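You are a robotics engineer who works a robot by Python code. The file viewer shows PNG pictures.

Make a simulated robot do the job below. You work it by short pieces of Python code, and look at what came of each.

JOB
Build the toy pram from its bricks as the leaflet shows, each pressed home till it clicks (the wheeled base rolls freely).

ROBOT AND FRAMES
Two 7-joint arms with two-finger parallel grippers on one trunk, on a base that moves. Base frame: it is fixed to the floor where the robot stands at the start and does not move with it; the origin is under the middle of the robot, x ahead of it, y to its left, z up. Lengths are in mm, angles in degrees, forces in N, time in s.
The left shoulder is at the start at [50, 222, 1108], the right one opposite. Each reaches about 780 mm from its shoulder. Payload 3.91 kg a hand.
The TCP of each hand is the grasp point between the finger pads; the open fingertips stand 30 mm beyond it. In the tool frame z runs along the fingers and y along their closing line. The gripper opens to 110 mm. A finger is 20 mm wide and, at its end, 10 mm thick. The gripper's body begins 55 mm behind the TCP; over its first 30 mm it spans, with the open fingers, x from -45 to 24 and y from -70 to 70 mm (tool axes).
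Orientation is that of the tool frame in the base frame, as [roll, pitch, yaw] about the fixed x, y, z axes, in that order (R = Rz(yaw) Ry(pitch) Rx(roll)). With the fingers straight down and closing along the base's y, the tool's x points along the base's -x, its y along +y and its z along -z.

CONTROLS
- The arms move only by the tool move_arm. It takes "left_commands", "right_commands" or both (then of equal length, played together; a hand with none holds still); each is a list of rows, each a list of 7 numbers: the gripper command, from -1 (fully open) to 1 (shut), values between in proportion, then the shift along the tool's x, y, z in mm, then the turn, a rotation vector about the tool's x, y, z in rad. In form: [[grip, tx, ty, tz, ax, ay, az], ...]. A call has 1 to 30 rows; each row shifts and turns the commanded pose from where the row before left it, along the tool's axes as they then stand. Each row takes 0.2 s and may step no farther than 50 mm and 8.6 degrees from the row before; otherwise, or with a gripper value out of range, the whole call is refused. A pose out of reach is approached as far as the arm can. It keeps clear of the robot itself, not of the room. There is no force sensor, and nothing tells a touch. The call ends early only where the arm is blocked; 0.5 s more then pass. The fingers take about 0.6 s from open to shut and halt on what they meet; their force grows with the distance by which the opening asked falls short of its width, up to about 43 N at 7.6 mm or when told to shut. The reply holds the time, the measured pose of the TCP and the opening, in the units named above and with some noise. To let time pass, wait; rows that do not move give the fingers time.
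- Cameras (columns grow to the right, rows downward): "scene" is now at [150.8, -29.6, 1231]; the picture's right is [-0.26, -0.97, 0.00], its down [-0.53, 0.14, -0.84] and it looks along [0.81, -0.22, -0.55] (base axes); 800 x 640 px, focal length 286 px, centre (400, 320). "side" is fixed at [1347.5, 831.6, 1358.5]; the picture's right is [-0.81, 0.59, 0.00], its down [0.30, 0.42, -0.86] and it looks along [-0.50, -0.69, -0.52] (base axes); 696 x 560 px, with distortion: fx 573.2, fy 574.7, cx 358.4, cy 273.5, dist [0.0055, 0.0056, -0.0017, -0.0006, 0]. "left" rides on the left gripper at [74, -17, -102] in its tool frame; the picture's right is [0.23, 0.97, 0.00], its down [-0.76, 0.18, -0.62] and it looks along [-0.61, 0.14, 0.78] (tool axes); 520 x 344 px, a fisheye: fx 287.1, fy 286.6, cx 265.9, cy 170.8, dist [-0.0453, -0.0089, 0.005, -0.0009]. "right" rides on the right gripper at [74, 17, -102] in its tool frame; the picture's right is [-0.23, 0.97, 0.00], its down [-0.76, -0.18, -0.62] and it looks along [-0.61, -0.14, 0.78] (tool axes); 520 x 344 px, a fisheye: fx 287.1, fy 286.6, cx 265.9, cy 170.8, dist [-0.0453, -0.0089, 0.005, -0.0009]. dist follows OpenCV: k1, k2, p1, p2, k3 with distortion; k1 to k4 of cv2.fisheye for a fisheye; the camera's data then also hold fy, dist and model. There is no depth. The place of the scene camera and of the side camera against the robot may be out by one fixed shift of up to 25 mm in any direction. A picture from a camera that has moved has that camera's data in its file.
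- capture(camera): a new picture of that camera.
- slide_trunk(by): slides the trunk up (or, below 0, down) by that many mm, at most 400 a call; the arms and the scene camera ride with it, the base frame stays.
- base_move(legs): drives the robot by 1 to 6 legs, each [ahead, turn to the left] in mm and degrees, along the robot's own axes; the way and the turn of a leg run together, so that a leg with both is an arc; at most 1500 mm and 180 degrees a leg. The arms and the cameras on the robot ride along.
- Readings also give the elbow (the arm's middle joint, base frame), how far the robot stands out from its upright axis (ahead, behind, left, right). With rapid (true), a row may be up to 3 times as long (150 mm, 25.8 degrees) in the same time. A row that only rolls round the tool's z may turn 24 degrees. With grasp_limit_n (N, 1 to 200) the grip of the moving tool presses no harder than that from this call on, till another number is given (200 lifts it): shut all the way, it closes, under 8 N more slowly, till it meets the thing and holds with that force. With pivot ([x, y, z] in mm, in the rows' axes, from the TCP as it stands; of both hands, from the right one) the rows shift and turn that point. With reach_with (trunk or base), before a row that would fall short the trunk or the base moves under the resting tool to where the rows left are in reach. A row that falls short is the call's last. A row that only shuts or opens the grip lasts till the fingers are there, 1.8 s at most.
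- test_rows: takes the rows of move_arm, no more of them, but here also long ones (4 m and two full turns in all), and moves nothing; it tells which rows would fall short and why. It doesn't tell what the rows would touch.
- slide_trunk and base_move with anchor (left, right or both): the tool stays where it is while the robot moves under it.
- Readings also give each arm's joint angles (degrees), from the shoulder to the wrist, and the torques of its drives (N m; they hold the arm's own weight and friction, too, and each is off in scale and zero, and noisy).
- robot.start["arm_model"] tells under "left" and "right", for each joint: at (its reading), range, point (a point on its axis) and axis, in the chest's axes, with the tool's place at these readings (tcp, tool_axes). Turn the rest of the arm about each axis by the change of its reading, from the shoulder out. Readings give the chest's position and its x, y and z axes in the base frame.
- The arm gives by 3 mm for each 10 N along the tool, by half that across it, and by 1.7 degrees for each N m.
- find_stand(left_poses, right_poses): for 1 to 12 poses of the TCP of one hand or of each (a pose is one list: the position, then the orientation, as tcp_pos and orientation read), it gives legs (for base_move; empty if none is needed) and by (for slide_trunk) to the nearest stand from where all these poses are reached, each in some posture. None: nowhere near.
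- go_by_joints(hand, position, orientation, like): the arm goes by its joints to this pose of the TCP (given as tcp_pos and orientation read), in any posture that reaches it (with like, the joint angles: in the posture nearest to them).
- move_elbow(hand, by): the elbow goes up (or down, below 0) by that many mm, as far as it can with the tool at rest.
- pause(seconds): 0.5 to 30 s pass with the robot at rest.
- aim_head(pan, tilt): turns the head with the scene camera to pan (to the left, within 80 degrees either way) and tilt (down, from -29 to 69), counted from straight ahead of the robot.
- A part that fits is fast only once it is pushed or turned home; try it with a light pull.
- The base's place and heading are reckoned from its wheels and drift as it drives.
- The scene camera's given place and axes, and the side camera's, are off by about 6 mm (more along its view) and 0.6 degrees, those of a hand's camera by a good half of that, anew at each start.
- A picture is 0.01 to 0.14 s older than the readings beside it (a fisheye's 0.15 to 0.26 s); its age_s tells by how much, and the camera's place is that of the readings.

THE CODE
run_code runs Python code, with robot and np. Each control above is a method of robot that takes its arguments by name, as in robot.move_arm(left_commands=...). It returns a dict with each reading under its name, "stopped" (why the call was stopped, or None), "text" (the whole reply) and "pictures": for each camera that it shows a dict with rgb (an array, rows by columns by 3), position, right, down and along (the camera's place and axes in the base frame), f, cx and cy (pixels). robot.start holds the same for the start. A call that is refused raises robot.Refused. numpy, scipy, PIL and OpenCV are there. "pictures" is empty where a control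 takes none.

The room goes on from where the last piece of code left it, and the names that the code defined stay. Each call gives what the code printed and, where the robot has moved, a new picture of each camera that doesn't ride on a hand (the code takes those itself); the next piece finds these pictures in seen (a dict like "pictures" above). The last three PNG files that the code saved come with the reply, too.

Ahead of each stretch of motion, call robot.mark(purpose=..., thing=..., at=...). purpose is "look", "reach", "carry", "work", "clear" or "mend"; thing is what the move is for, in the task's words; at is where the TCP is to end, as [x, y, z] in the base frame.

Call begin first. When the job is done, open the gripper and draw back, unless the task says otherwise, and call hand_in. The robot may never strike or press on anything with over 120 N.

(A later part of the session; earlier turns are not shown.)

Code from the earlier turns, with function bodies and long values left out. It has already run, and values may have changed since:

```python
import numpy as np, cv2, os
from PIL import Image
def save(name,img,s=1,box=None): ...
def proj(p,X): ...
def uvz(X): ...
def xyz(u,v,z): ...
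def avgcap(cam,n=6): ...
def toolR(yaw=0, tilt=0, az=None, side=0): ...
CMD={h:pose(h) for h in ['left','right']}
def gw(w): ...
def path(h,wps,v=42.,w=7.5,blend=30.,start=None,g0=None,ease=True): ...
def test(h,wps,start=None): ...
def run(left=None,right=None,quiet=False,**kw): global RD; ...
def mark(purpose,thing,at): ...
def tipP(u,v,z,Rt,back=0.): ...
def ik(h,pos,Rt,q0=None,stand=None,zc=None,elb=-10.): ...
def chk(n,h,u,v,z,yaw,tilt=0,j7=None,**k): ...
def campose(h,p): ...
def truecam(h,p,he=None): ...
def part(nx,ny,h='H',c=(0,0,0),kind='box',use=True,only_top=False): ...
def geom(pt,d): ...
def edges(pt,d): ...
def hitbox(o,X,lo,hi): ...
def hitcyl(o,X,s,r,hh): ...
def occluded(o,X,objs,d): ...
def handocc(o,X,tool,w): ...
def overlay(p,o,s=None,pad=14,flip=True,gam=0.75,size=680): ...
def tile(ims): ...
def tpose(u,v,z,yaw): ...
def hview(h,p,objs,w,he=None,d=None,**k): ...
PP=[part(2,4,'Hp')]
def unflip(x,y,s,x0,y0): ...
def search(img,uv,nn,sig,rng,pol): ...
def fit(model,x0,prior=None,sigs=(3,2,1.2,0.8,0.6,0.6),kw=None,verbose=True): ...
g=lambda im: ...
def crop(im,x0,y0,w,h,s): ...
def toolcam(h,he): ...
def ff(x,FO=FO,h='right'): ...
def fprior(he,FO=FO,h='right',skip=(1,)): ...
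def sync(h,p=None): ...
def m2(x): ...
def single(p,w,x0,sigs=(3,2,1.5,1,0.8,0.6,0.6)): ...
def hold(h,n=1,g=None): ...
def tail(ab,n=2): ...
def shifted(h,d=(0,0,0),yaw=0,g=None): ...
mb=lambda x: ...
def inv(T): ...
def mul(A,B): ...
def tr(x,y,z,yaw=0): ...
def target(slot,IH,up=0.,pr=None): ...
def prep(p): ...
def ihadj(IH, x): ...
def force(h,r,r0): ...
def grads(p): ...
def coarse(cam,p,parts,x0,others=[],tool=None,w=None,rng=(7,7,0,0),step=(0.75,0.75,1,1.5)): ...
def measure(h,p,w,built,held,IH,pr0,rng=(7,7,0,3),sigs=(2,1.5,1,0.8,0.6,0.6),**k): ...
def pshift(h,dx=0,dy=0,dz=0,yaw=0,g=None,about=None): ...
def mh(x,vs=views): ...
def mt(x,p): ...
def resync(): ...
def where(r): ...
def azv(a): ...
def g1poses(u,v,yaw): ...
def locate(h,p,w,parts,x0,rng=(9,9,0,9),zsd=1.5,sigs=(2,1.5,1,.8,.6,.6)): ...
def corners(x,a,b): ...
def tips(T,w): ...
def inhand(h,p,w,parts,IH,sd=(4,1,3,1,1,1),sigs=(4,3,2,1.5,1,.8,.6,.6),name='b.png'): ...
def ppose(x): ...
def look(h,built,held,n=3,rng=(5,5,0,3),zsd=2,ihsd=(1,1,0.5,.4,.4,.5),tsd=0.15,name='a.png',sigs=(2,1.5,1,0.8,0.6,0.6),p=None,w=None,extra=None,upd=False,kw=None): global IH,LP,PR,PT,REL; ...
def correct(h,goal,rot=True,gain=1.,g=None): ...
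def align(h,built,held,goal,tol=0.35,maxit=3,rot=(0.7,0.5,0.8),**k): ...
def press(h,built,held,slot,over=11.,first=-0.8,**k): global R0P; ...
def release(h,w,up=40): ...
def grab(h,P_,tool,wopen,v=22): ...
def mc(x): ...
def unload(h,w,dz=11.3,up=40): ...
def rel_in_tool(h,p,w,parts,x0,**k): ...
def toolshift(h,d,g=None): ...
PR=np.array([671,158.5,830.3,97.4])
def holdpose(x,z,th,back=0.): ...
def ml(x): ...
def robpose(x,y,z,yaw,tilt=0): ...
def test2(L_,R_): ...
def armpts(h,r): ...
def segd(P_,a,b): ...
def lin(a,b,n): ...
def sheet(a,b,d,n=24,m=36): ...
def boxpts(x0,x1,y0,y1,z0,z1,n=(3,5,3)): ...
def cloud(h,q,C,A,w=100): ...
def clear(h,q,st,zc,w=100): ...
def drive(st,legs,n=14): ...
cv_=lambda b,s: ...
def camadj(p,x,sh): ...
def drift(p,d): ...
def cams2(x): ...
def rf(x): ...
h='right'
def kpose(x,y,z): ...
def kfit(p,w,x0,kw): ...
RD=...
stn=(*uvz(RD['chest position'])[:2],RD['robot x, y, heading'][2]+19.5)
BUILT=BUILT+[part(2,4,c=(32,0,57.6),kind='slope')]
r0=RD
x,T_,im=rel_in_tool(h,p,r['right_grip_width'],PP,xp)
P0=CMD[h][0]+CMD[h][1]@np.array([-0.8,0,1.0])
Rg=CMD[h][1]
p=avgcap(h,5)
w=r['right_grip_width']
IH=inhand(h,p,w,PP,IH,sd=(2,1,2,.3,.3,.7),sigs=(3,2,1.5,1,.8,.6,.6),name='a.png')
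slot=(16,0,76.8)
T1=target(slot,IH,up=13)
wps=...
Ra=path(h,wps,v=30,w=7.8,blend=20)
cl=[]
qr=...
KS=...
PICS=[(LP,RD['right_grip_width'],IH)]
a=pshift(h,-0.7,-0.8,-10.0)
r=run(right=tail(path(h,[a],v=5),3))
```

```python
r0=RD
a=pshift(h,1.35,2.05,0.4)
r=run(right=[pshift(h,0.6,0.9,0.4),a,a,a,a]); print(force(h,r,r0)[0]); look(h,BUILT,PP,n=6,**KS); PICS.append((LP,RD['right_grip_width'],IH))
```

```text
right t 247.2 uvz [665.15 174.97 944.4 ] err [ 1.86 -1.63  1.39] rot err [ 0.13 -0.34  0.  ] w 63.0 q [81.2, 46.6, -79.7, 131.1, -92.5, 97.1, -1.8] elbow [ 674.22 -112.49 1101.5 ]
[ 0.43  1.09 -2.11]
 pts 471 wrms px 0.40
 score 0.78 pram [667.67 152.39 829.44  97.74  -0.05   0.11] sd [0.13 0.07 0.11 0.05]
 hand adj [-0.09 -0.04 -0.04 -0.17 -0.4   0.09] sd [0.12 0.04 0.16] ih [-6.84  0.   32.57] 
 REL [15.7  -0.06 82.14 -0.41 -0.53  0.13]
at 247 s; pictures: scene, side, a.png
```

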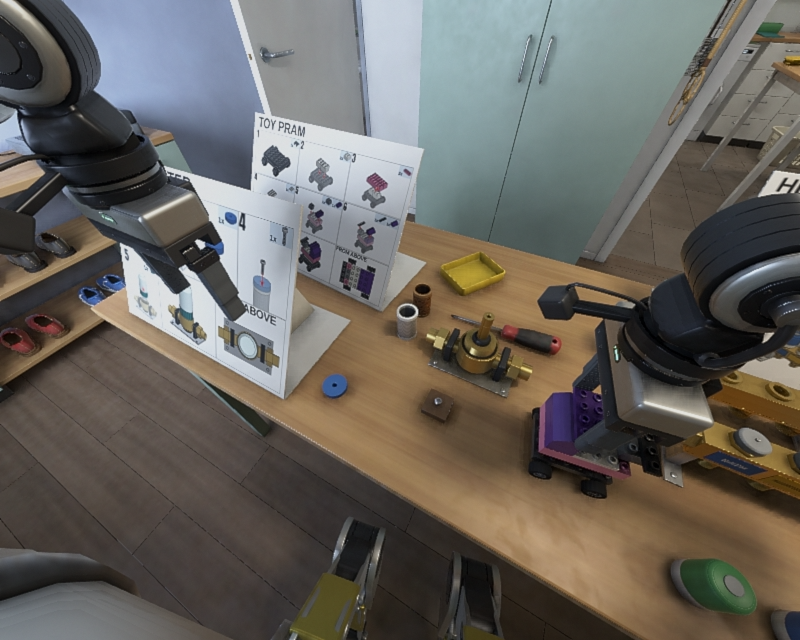

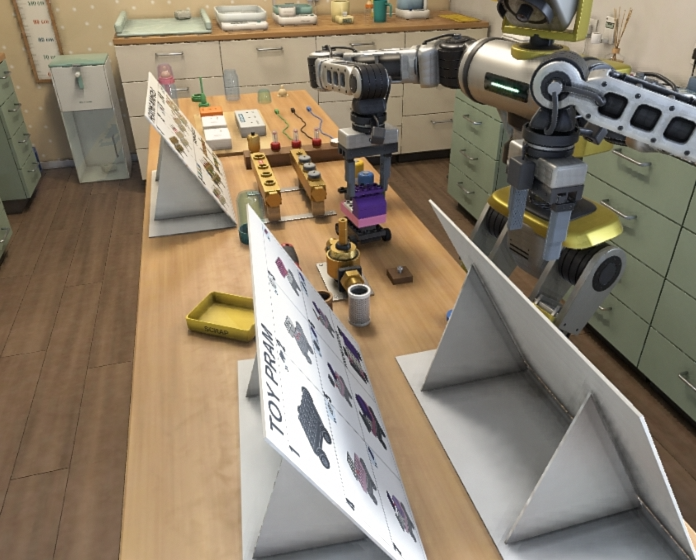

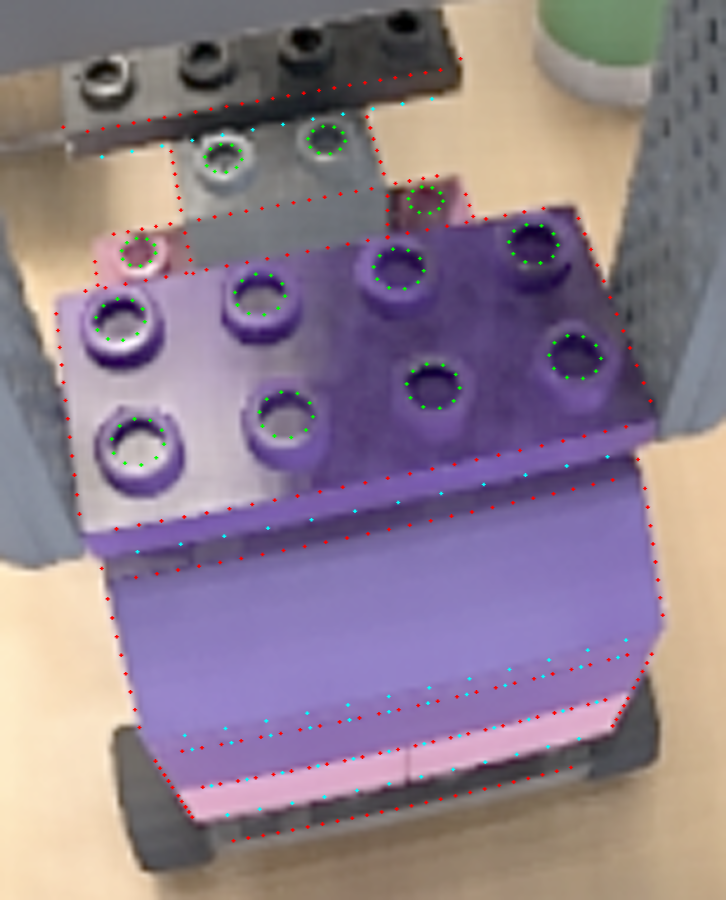

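```python
a=pshift(h,0.35,0.15,-1.3)
r=run(right=[a]*4); look(h,BUILT,PP,n=6,**KS)
if np.hypot(REL[0]-16,REL[1])<0.6:
    ok=press(h,BUILT,PP,slot,over=8,first=-0.5,ihsd=(1,1,0.7,.4,1,.5),tsd=0.6); print(ok)
```

```text
right t 248.1 uvz [665.   175.98 941.8 ] err [ 1.91 -0.95  0.09] rot err [ 0.13 -0.34  0.  ] w 63.0 q [80.9, 46.6, -79.9, 131.1, -92.9, 96.9, -1.8] elbow [ 673.15 -109.16 1097.9 ]
 pts 493 wrms px 0.42
 score 0.78 pram [668.81 152.73 830.06  97.65  -0.07   0.07] sd [0.13 0.07 0.1  0.05]
 hand adj [-0.1  -0.03  0.04 -0.14 -0.25  0.11] sd [0.12 0.04 0.17] ih [-6.86 -0.   32.49] 
 REL [15.69  0.07 80.04 -0.39 -0.28  0.17]
right t 249.2 uvz [664.34 177.54 941.7 ] err [1.21 0.3  3.74] rot err [ 0.23 -0.32  0.1 ] w 63.0 q [80.7, 46.4, -79.9, 131.0, -93.2, 96.8, -1.7] elbow [ 673.99 -108.23 1099.6 ]
F [ 1.02  0.39 -8.16]
 pts 488 wrms px 0.39
 score 0.76 pram [668.47 154.69 829.9   97.57  -0.21   0.02] sd [0.12 0.06 0.09 0.05]
 hand adj [ 0.01 -0.02  0.04 -0.1  -0.74  0.11] sd [0.12 0.04 0.17] ih [-6.75 -0.01 32.49] 
 REL [15.8   0.   79.15 -0.32 -0.82  0.12]
right t 250.5 uvz [665.29 179.37 938.4 ] err [2.16 2.12 8.44] rot err [ 0.25 -0.42  0.11] w 63.0 q [80.2, 46.2, -80.1, 130.8, -93.8, 96.5, -1.8] elbow [ 675.27 -109.15 1096.4 ]
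F [  0.57   1.73 -19.34]
 pts 477 wrms px 0.37
 score 0.75 pram [668.15 154.79 829.98  97.64  -0.06   0.06] sd [0.12 0.06 0.1  0.05]
 hand adj [-0.05 -0.02  0.03 -0.06 -0.56  0.13] sd [0.13 0.04 0.17] ih [-6.81 -0.01 32.5 ] 
 REL [15.75 -0.04 76.27 -0.29 -0.76  0.16]
True
at 251 s; pictures: scene, side, a.png
```

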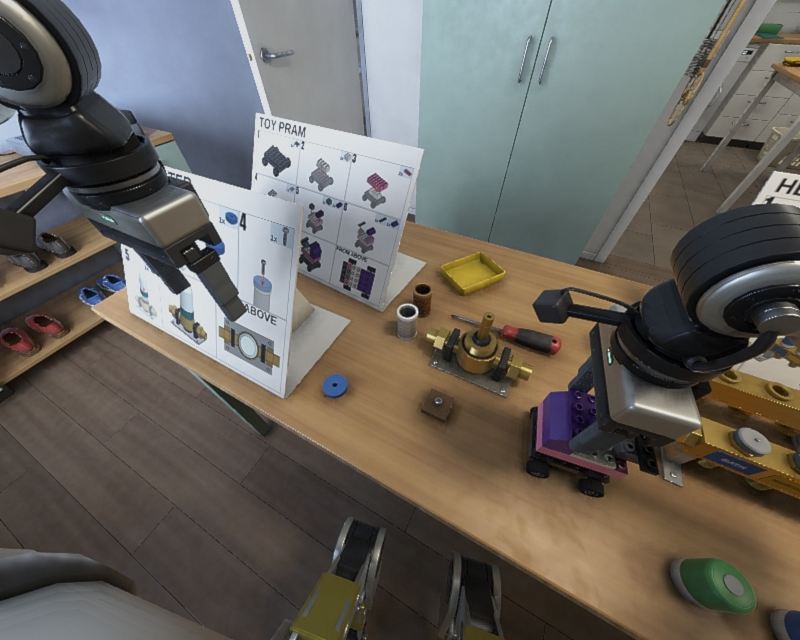

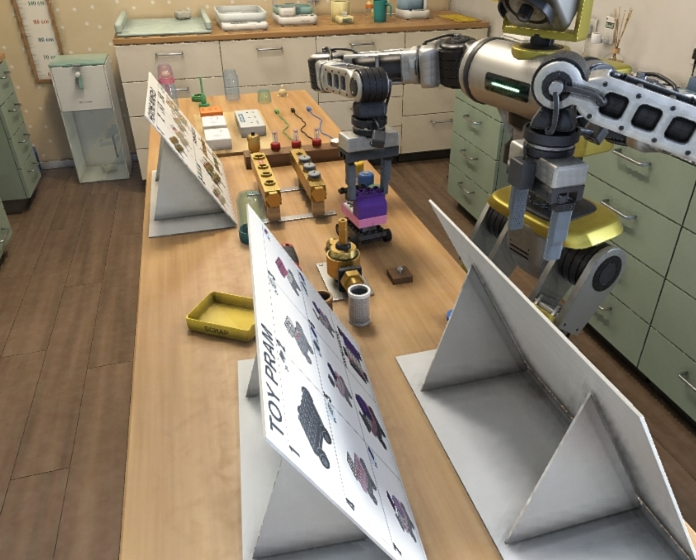

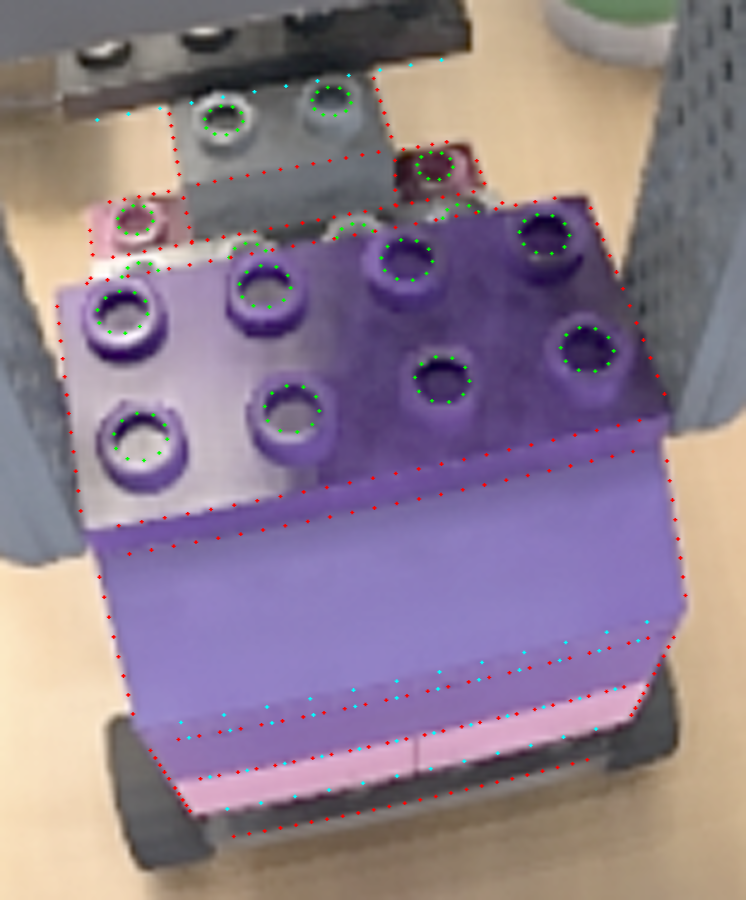

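```python
BUILT=BUILT+[part(2,4,'Hp',c=(16,0,76.8))]
Pe,Re=xyz(585,120,1000),toolR(-78,0)
mark('clear','purple roof plate',Pe)
u0=unload(h,82,dz=8.2)
p=avgcap(h,4); PICS.append((p,82,None))
wps=[(CMD[h][0]+[0,0,42],CMD[h][1],gw(86)),(Pe,Re,gw(100))]
if 'every row' in test(h,wps)['text'] and RD['right_grip_width']>78:
    r=run(right=tail(path(h,wps,v=28,blend=18),2))
    pe=avgcap(h,8); save('b.png',pe['rgb'],2)
    look(h,BUILT,None,p=pe,tsd=0.3)
```

```text
right t 251.6 uvz [663.63 176.55 940.4 ] err [ 0.5  -0.69  2.24] rot err [ 0.15 -0.44  0.11] w 81.7 q [80.4, 46.5, -80.0, 131.3, -93.5, 96.8, -1.5] elbow [ 672.79 -108.44 1097.  ]
right hand would fall short: row 2 (row 2: joint 4 at its end (1 is at the shoulder); short by 29.0 mm and 1.0 degrees; the last pose is in reach with the trunk moved by -100.0 mm; with reach_with the robot looks for a place from which the rows are in reach)
at 252 s; pictures: scene, side
```

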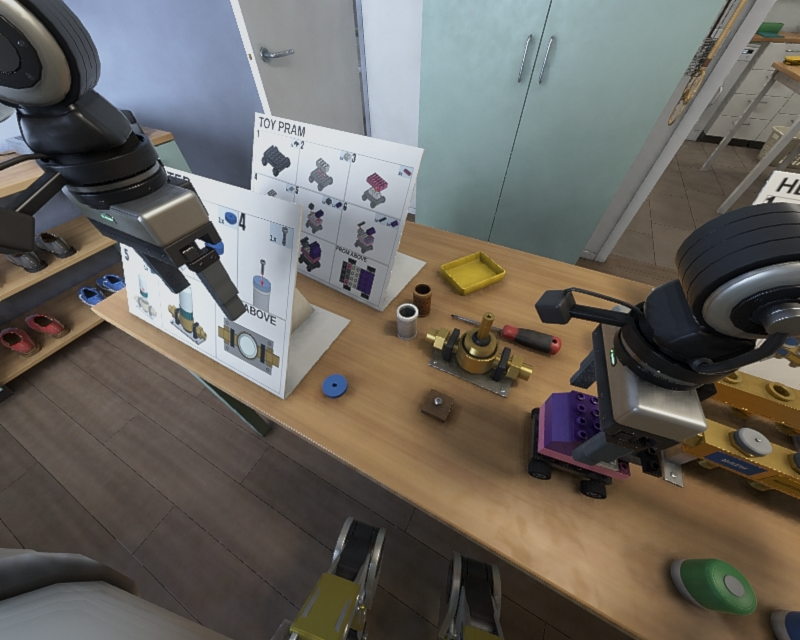

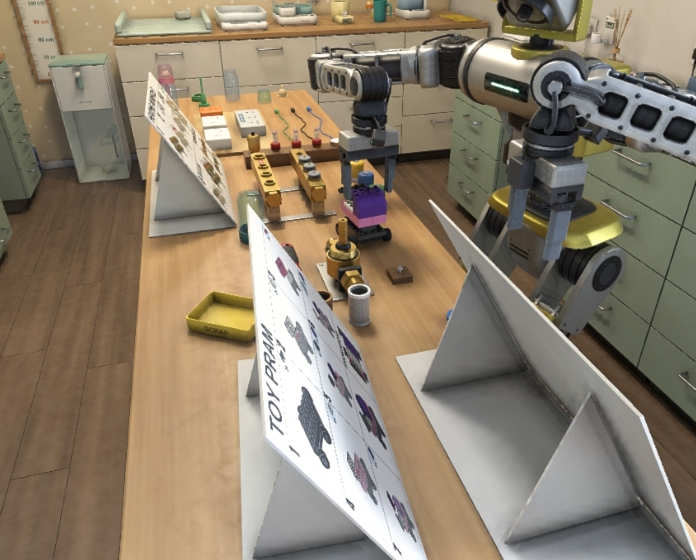

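```python
Pe,Re=xyz(588,215,1000),toolR(-28,0)
wps=[(CMD[h][0]+[0,0,45],CMD[h][1],gw(88)),(Pe,Re,-1.)]
if 'every row' in test(h,wps)['text']:
    mark('clear','toy pram',Pe)
    r=run(right=tail(path(h,wps,v=28,blend=16),2))
    pe=avgcap(h,10); save('b.png',pe['rgb'],2)
    look(h,BUILT,None,p=pe,tsd=0.3)
    uv=proj(truecam(h,pe),tpose(*PR)[0]+[0,0,30])[0]; x0,y0=int(uv[0]),int(uv[1])
    save('c.png',((pe['rgb']/255.)**0.7*255).astype(np.uint8)[::-1,::-1].copy(),6,(520-x0-85,344-y0-75,520-x0+85,344-y0+75))
```

```text
every row is in reach
right t 254.3 uvz [ 588.54  215.73 1001.6 ] err [0.54 0.73 1.6 ] rot err [-0.1 -0.4 -0.1] w 109.9 q [91.5, 32.6, -75.4, 137.6, -78.0, 99.7, -33.6] elbow [ 704.27  -39.16 1138.8 ]
 pts 708 wrms px 0.47
 score 0.74 pram [668.31 152.46 829.47  97.49   0.16   0.07] sd [0.1  0.08 0.14 0.05]
at 254 s; pictures: scene, side, b.png, a.png, c.png
```

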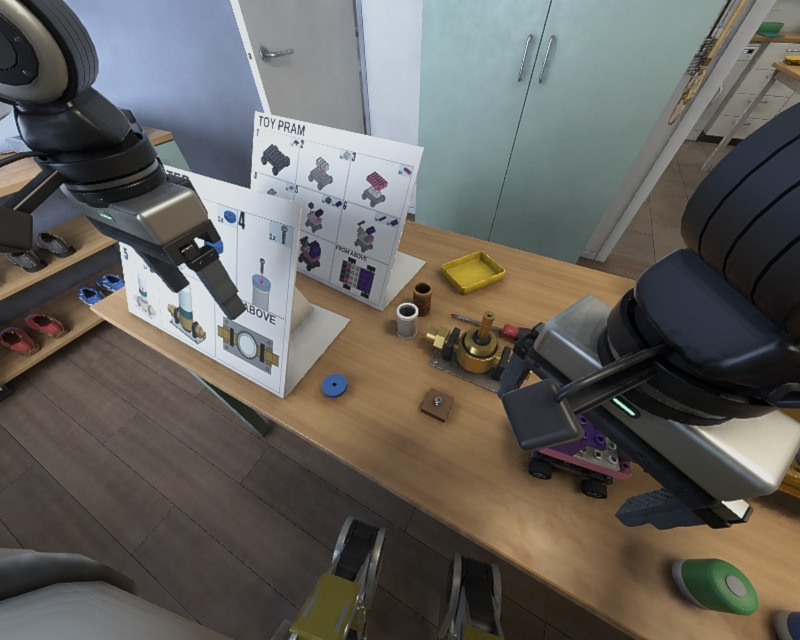

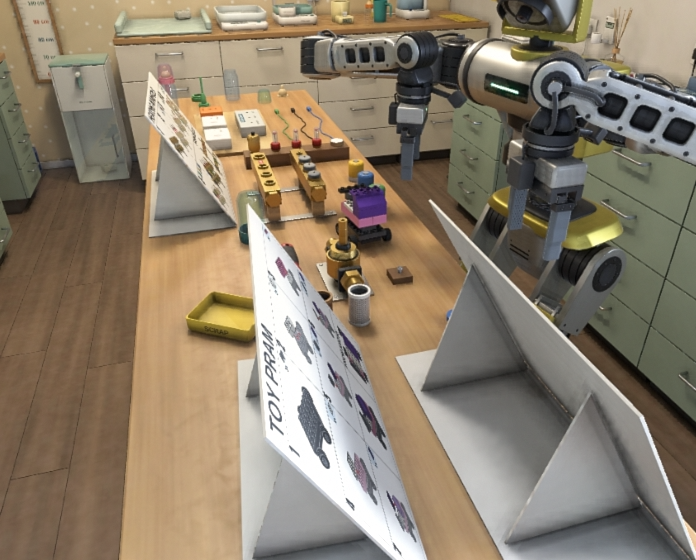

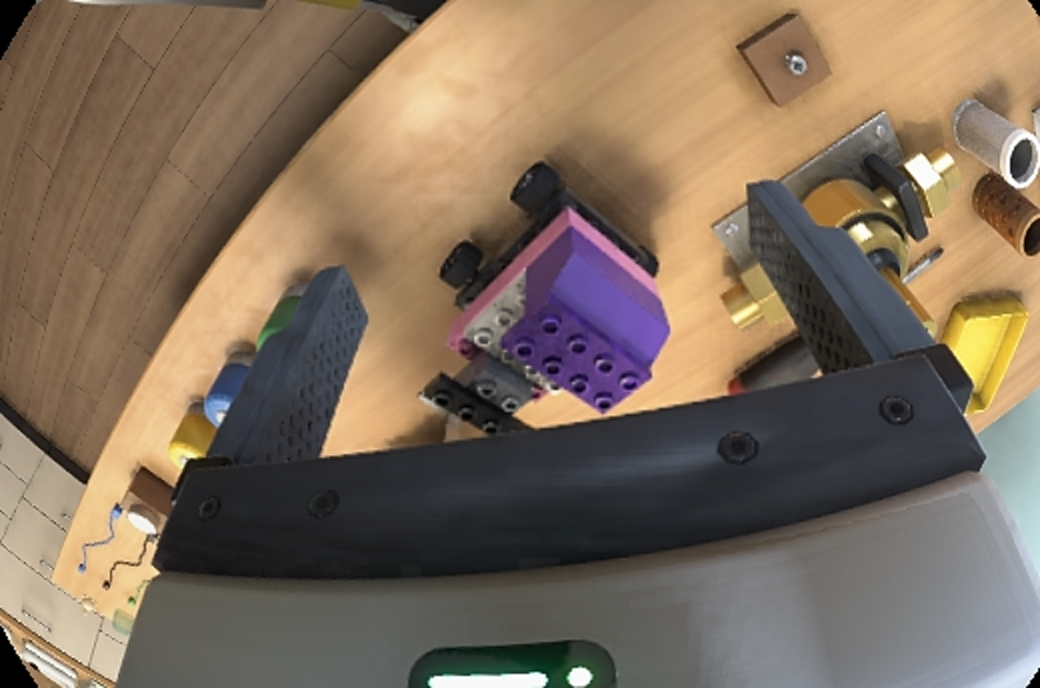

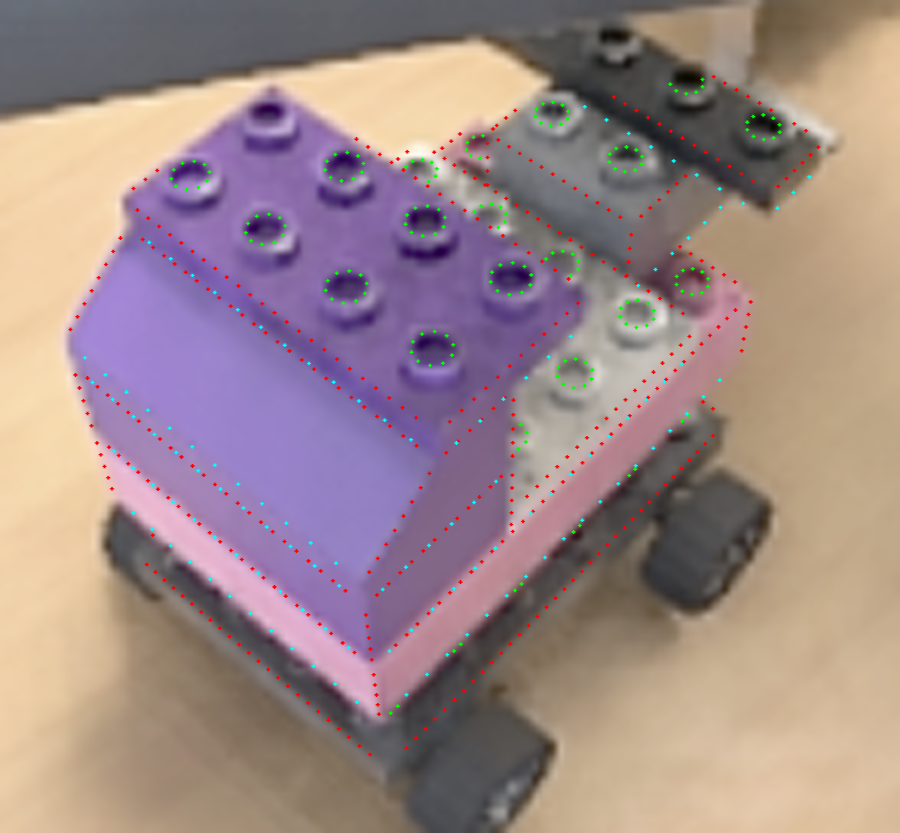

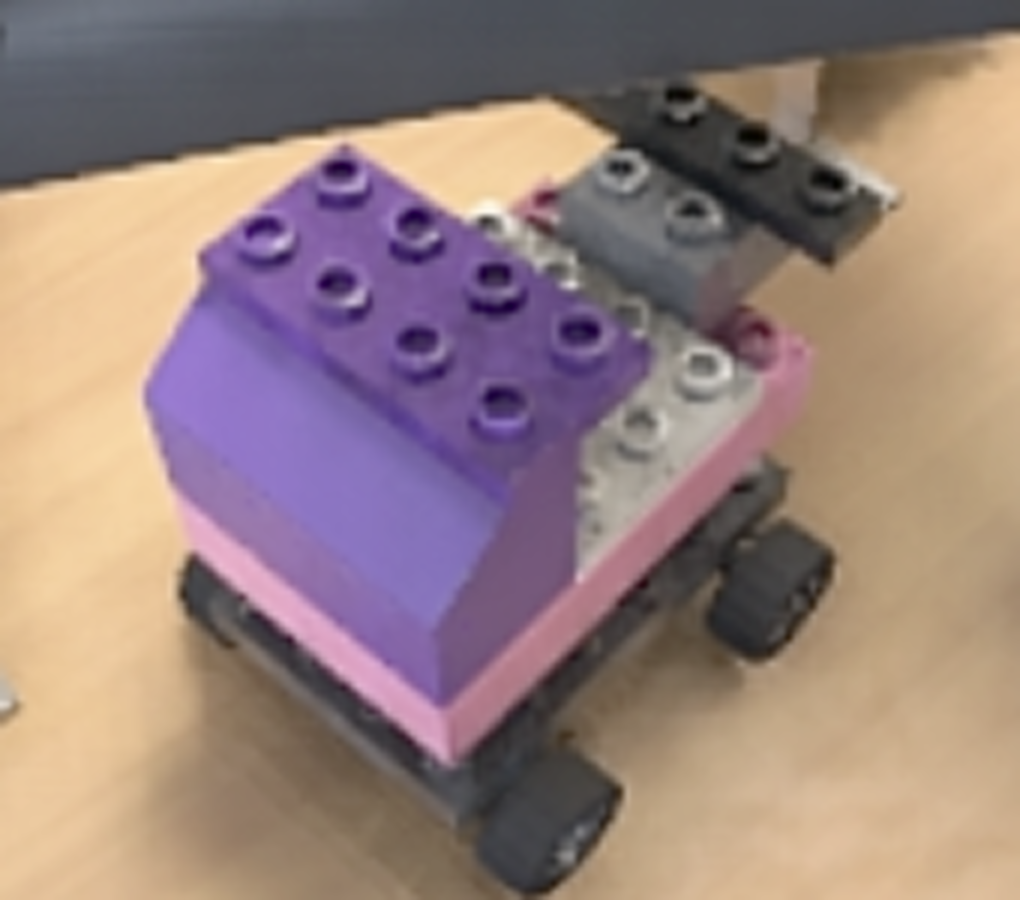

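```python
names_=['deck','greys','pinks','white','darkgrey','purple','handle','slope','roof']; free=[0,3,4,5,6,7,8]
views=[(pe,110,True),(PICS[-1][0],82,True),(PICS[0][0],63,False),(PICS[2][0],63,False)]
def mdl(x):
    out=[]
    for k,(p_,w_,full) in enumerate(views):
        Tk=ppose(x[7+6*k:13+6*k]); objs=[]
        for i,b in enumerate(BUILT):
            if i==8 and not full: continue
            objs.append(([b],mul(Tk,tr(0,0,x[free.index(i)] if i in free else 0))))
        if not full: objs.append(([dict(PP[0],use=False)],mul(campose(h,p_),IH)))
        out.append(hview(h,p_,objs,w_))
    return out
x0=[np.zeros(7)]
for p_,w_,full in views:
    pr_,_=coarse(truecam(h,p_),p_,BUILT if full else BUILT[:-1],np.r_[668.3,153.5,830,97.6],[] if full else [(PP,mul(campose(h,p_),IH))],campose(h,p_),w_,(3,3,0,0)); x0.append(np.r_[pr_,0,0])
x0=np.concatenate(x0)
x,sd,o=fit(mdl,x0,sigs=(1.5,1,.8,.6,.6),prior=lambda x:np.r_[x[:7]/4,(x[7:]-x0[7:])/np.tile([5,5,2,3,.3,.3],4)])
for i,d,s_ in zip(free,x[:7],sd[:7]): print(names_[i],'dz vs pinks %.2f +- %.2f'%(d,s_))
sE=avgcap('side',4); S0=robot.start['pictures']['side']['rgb'] if 'side' in robot.start['pictures'] else None
if S0 is not None: Image.fromarray(np.hstack([cv2.resize(i[60:500,100:560],None,fx=1.5,fy=1.5,interpolation=cv2.INTER_CUBIC) for i in (S0,sE['rgb'])])).save('a.png')
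save('b.png',avgcap('scene',6)['rgb'],6,(290,150,420,310))
```

```text
pts 706 wrms px 0.43
 pts 489 wrms px 0.36
 pts 318 wrms px 0.35
 pts 307 wrms px 0.35
deck dz vs pinks 1.26 +- 0.22
white dz vs pinks -0.05 +- 0.11
darkgrey dz vs pinks 0.55 +- 0.10
purple dz vs pinks 0.35 +- 0.15
handle dz vs pinks 0.61 +- 0.10
slope dz vs pinks -0.82 +- 0.16
roof dz vs pinks -0.74 +- 0.16
at 254 s; pictures: a.png, b.png
```

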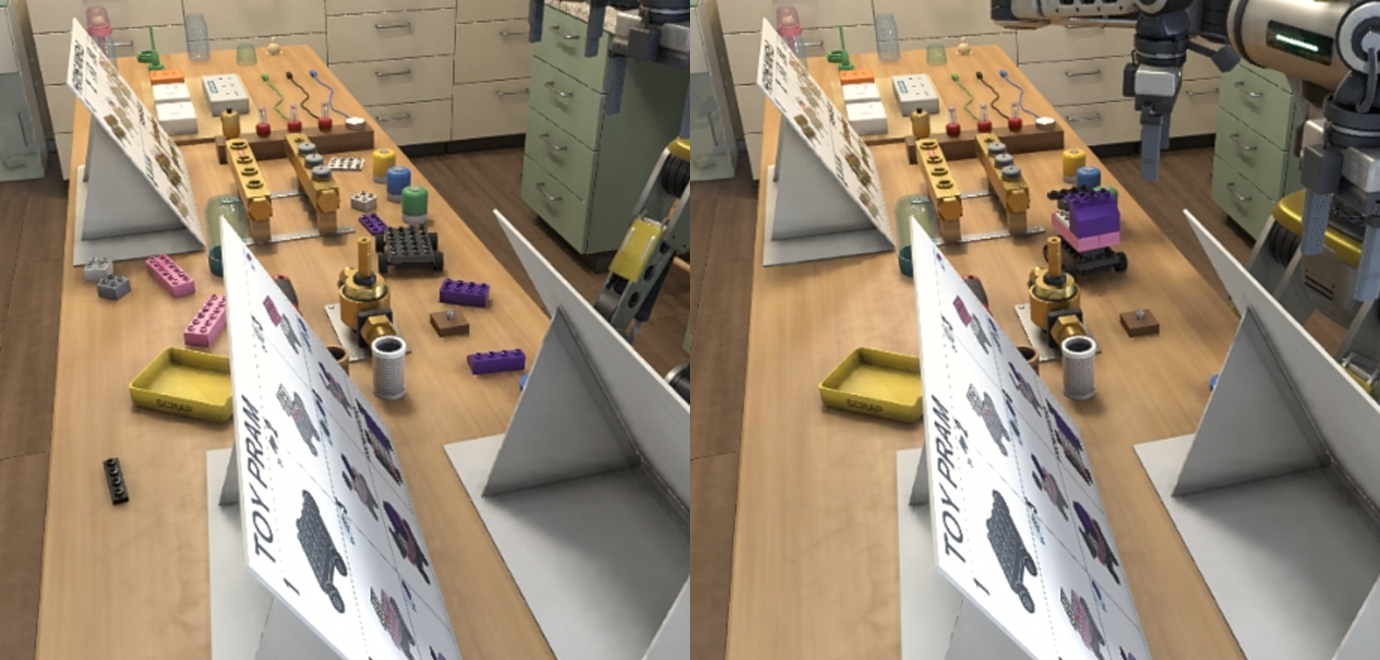

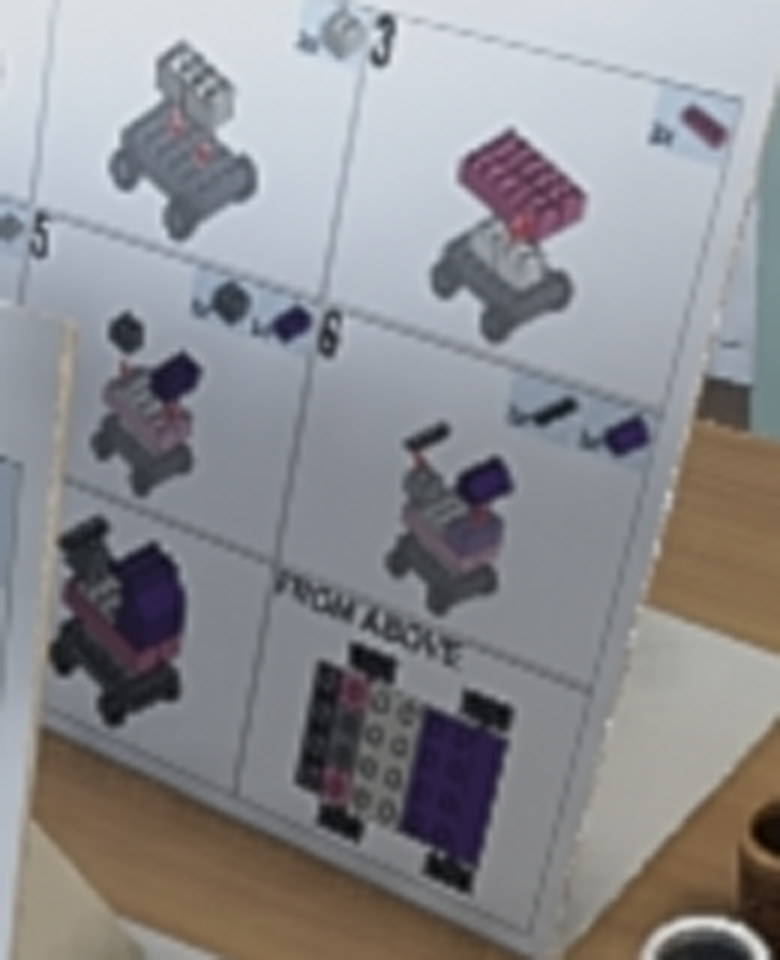

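Request:
hand_in()

```text
Handed in.
```

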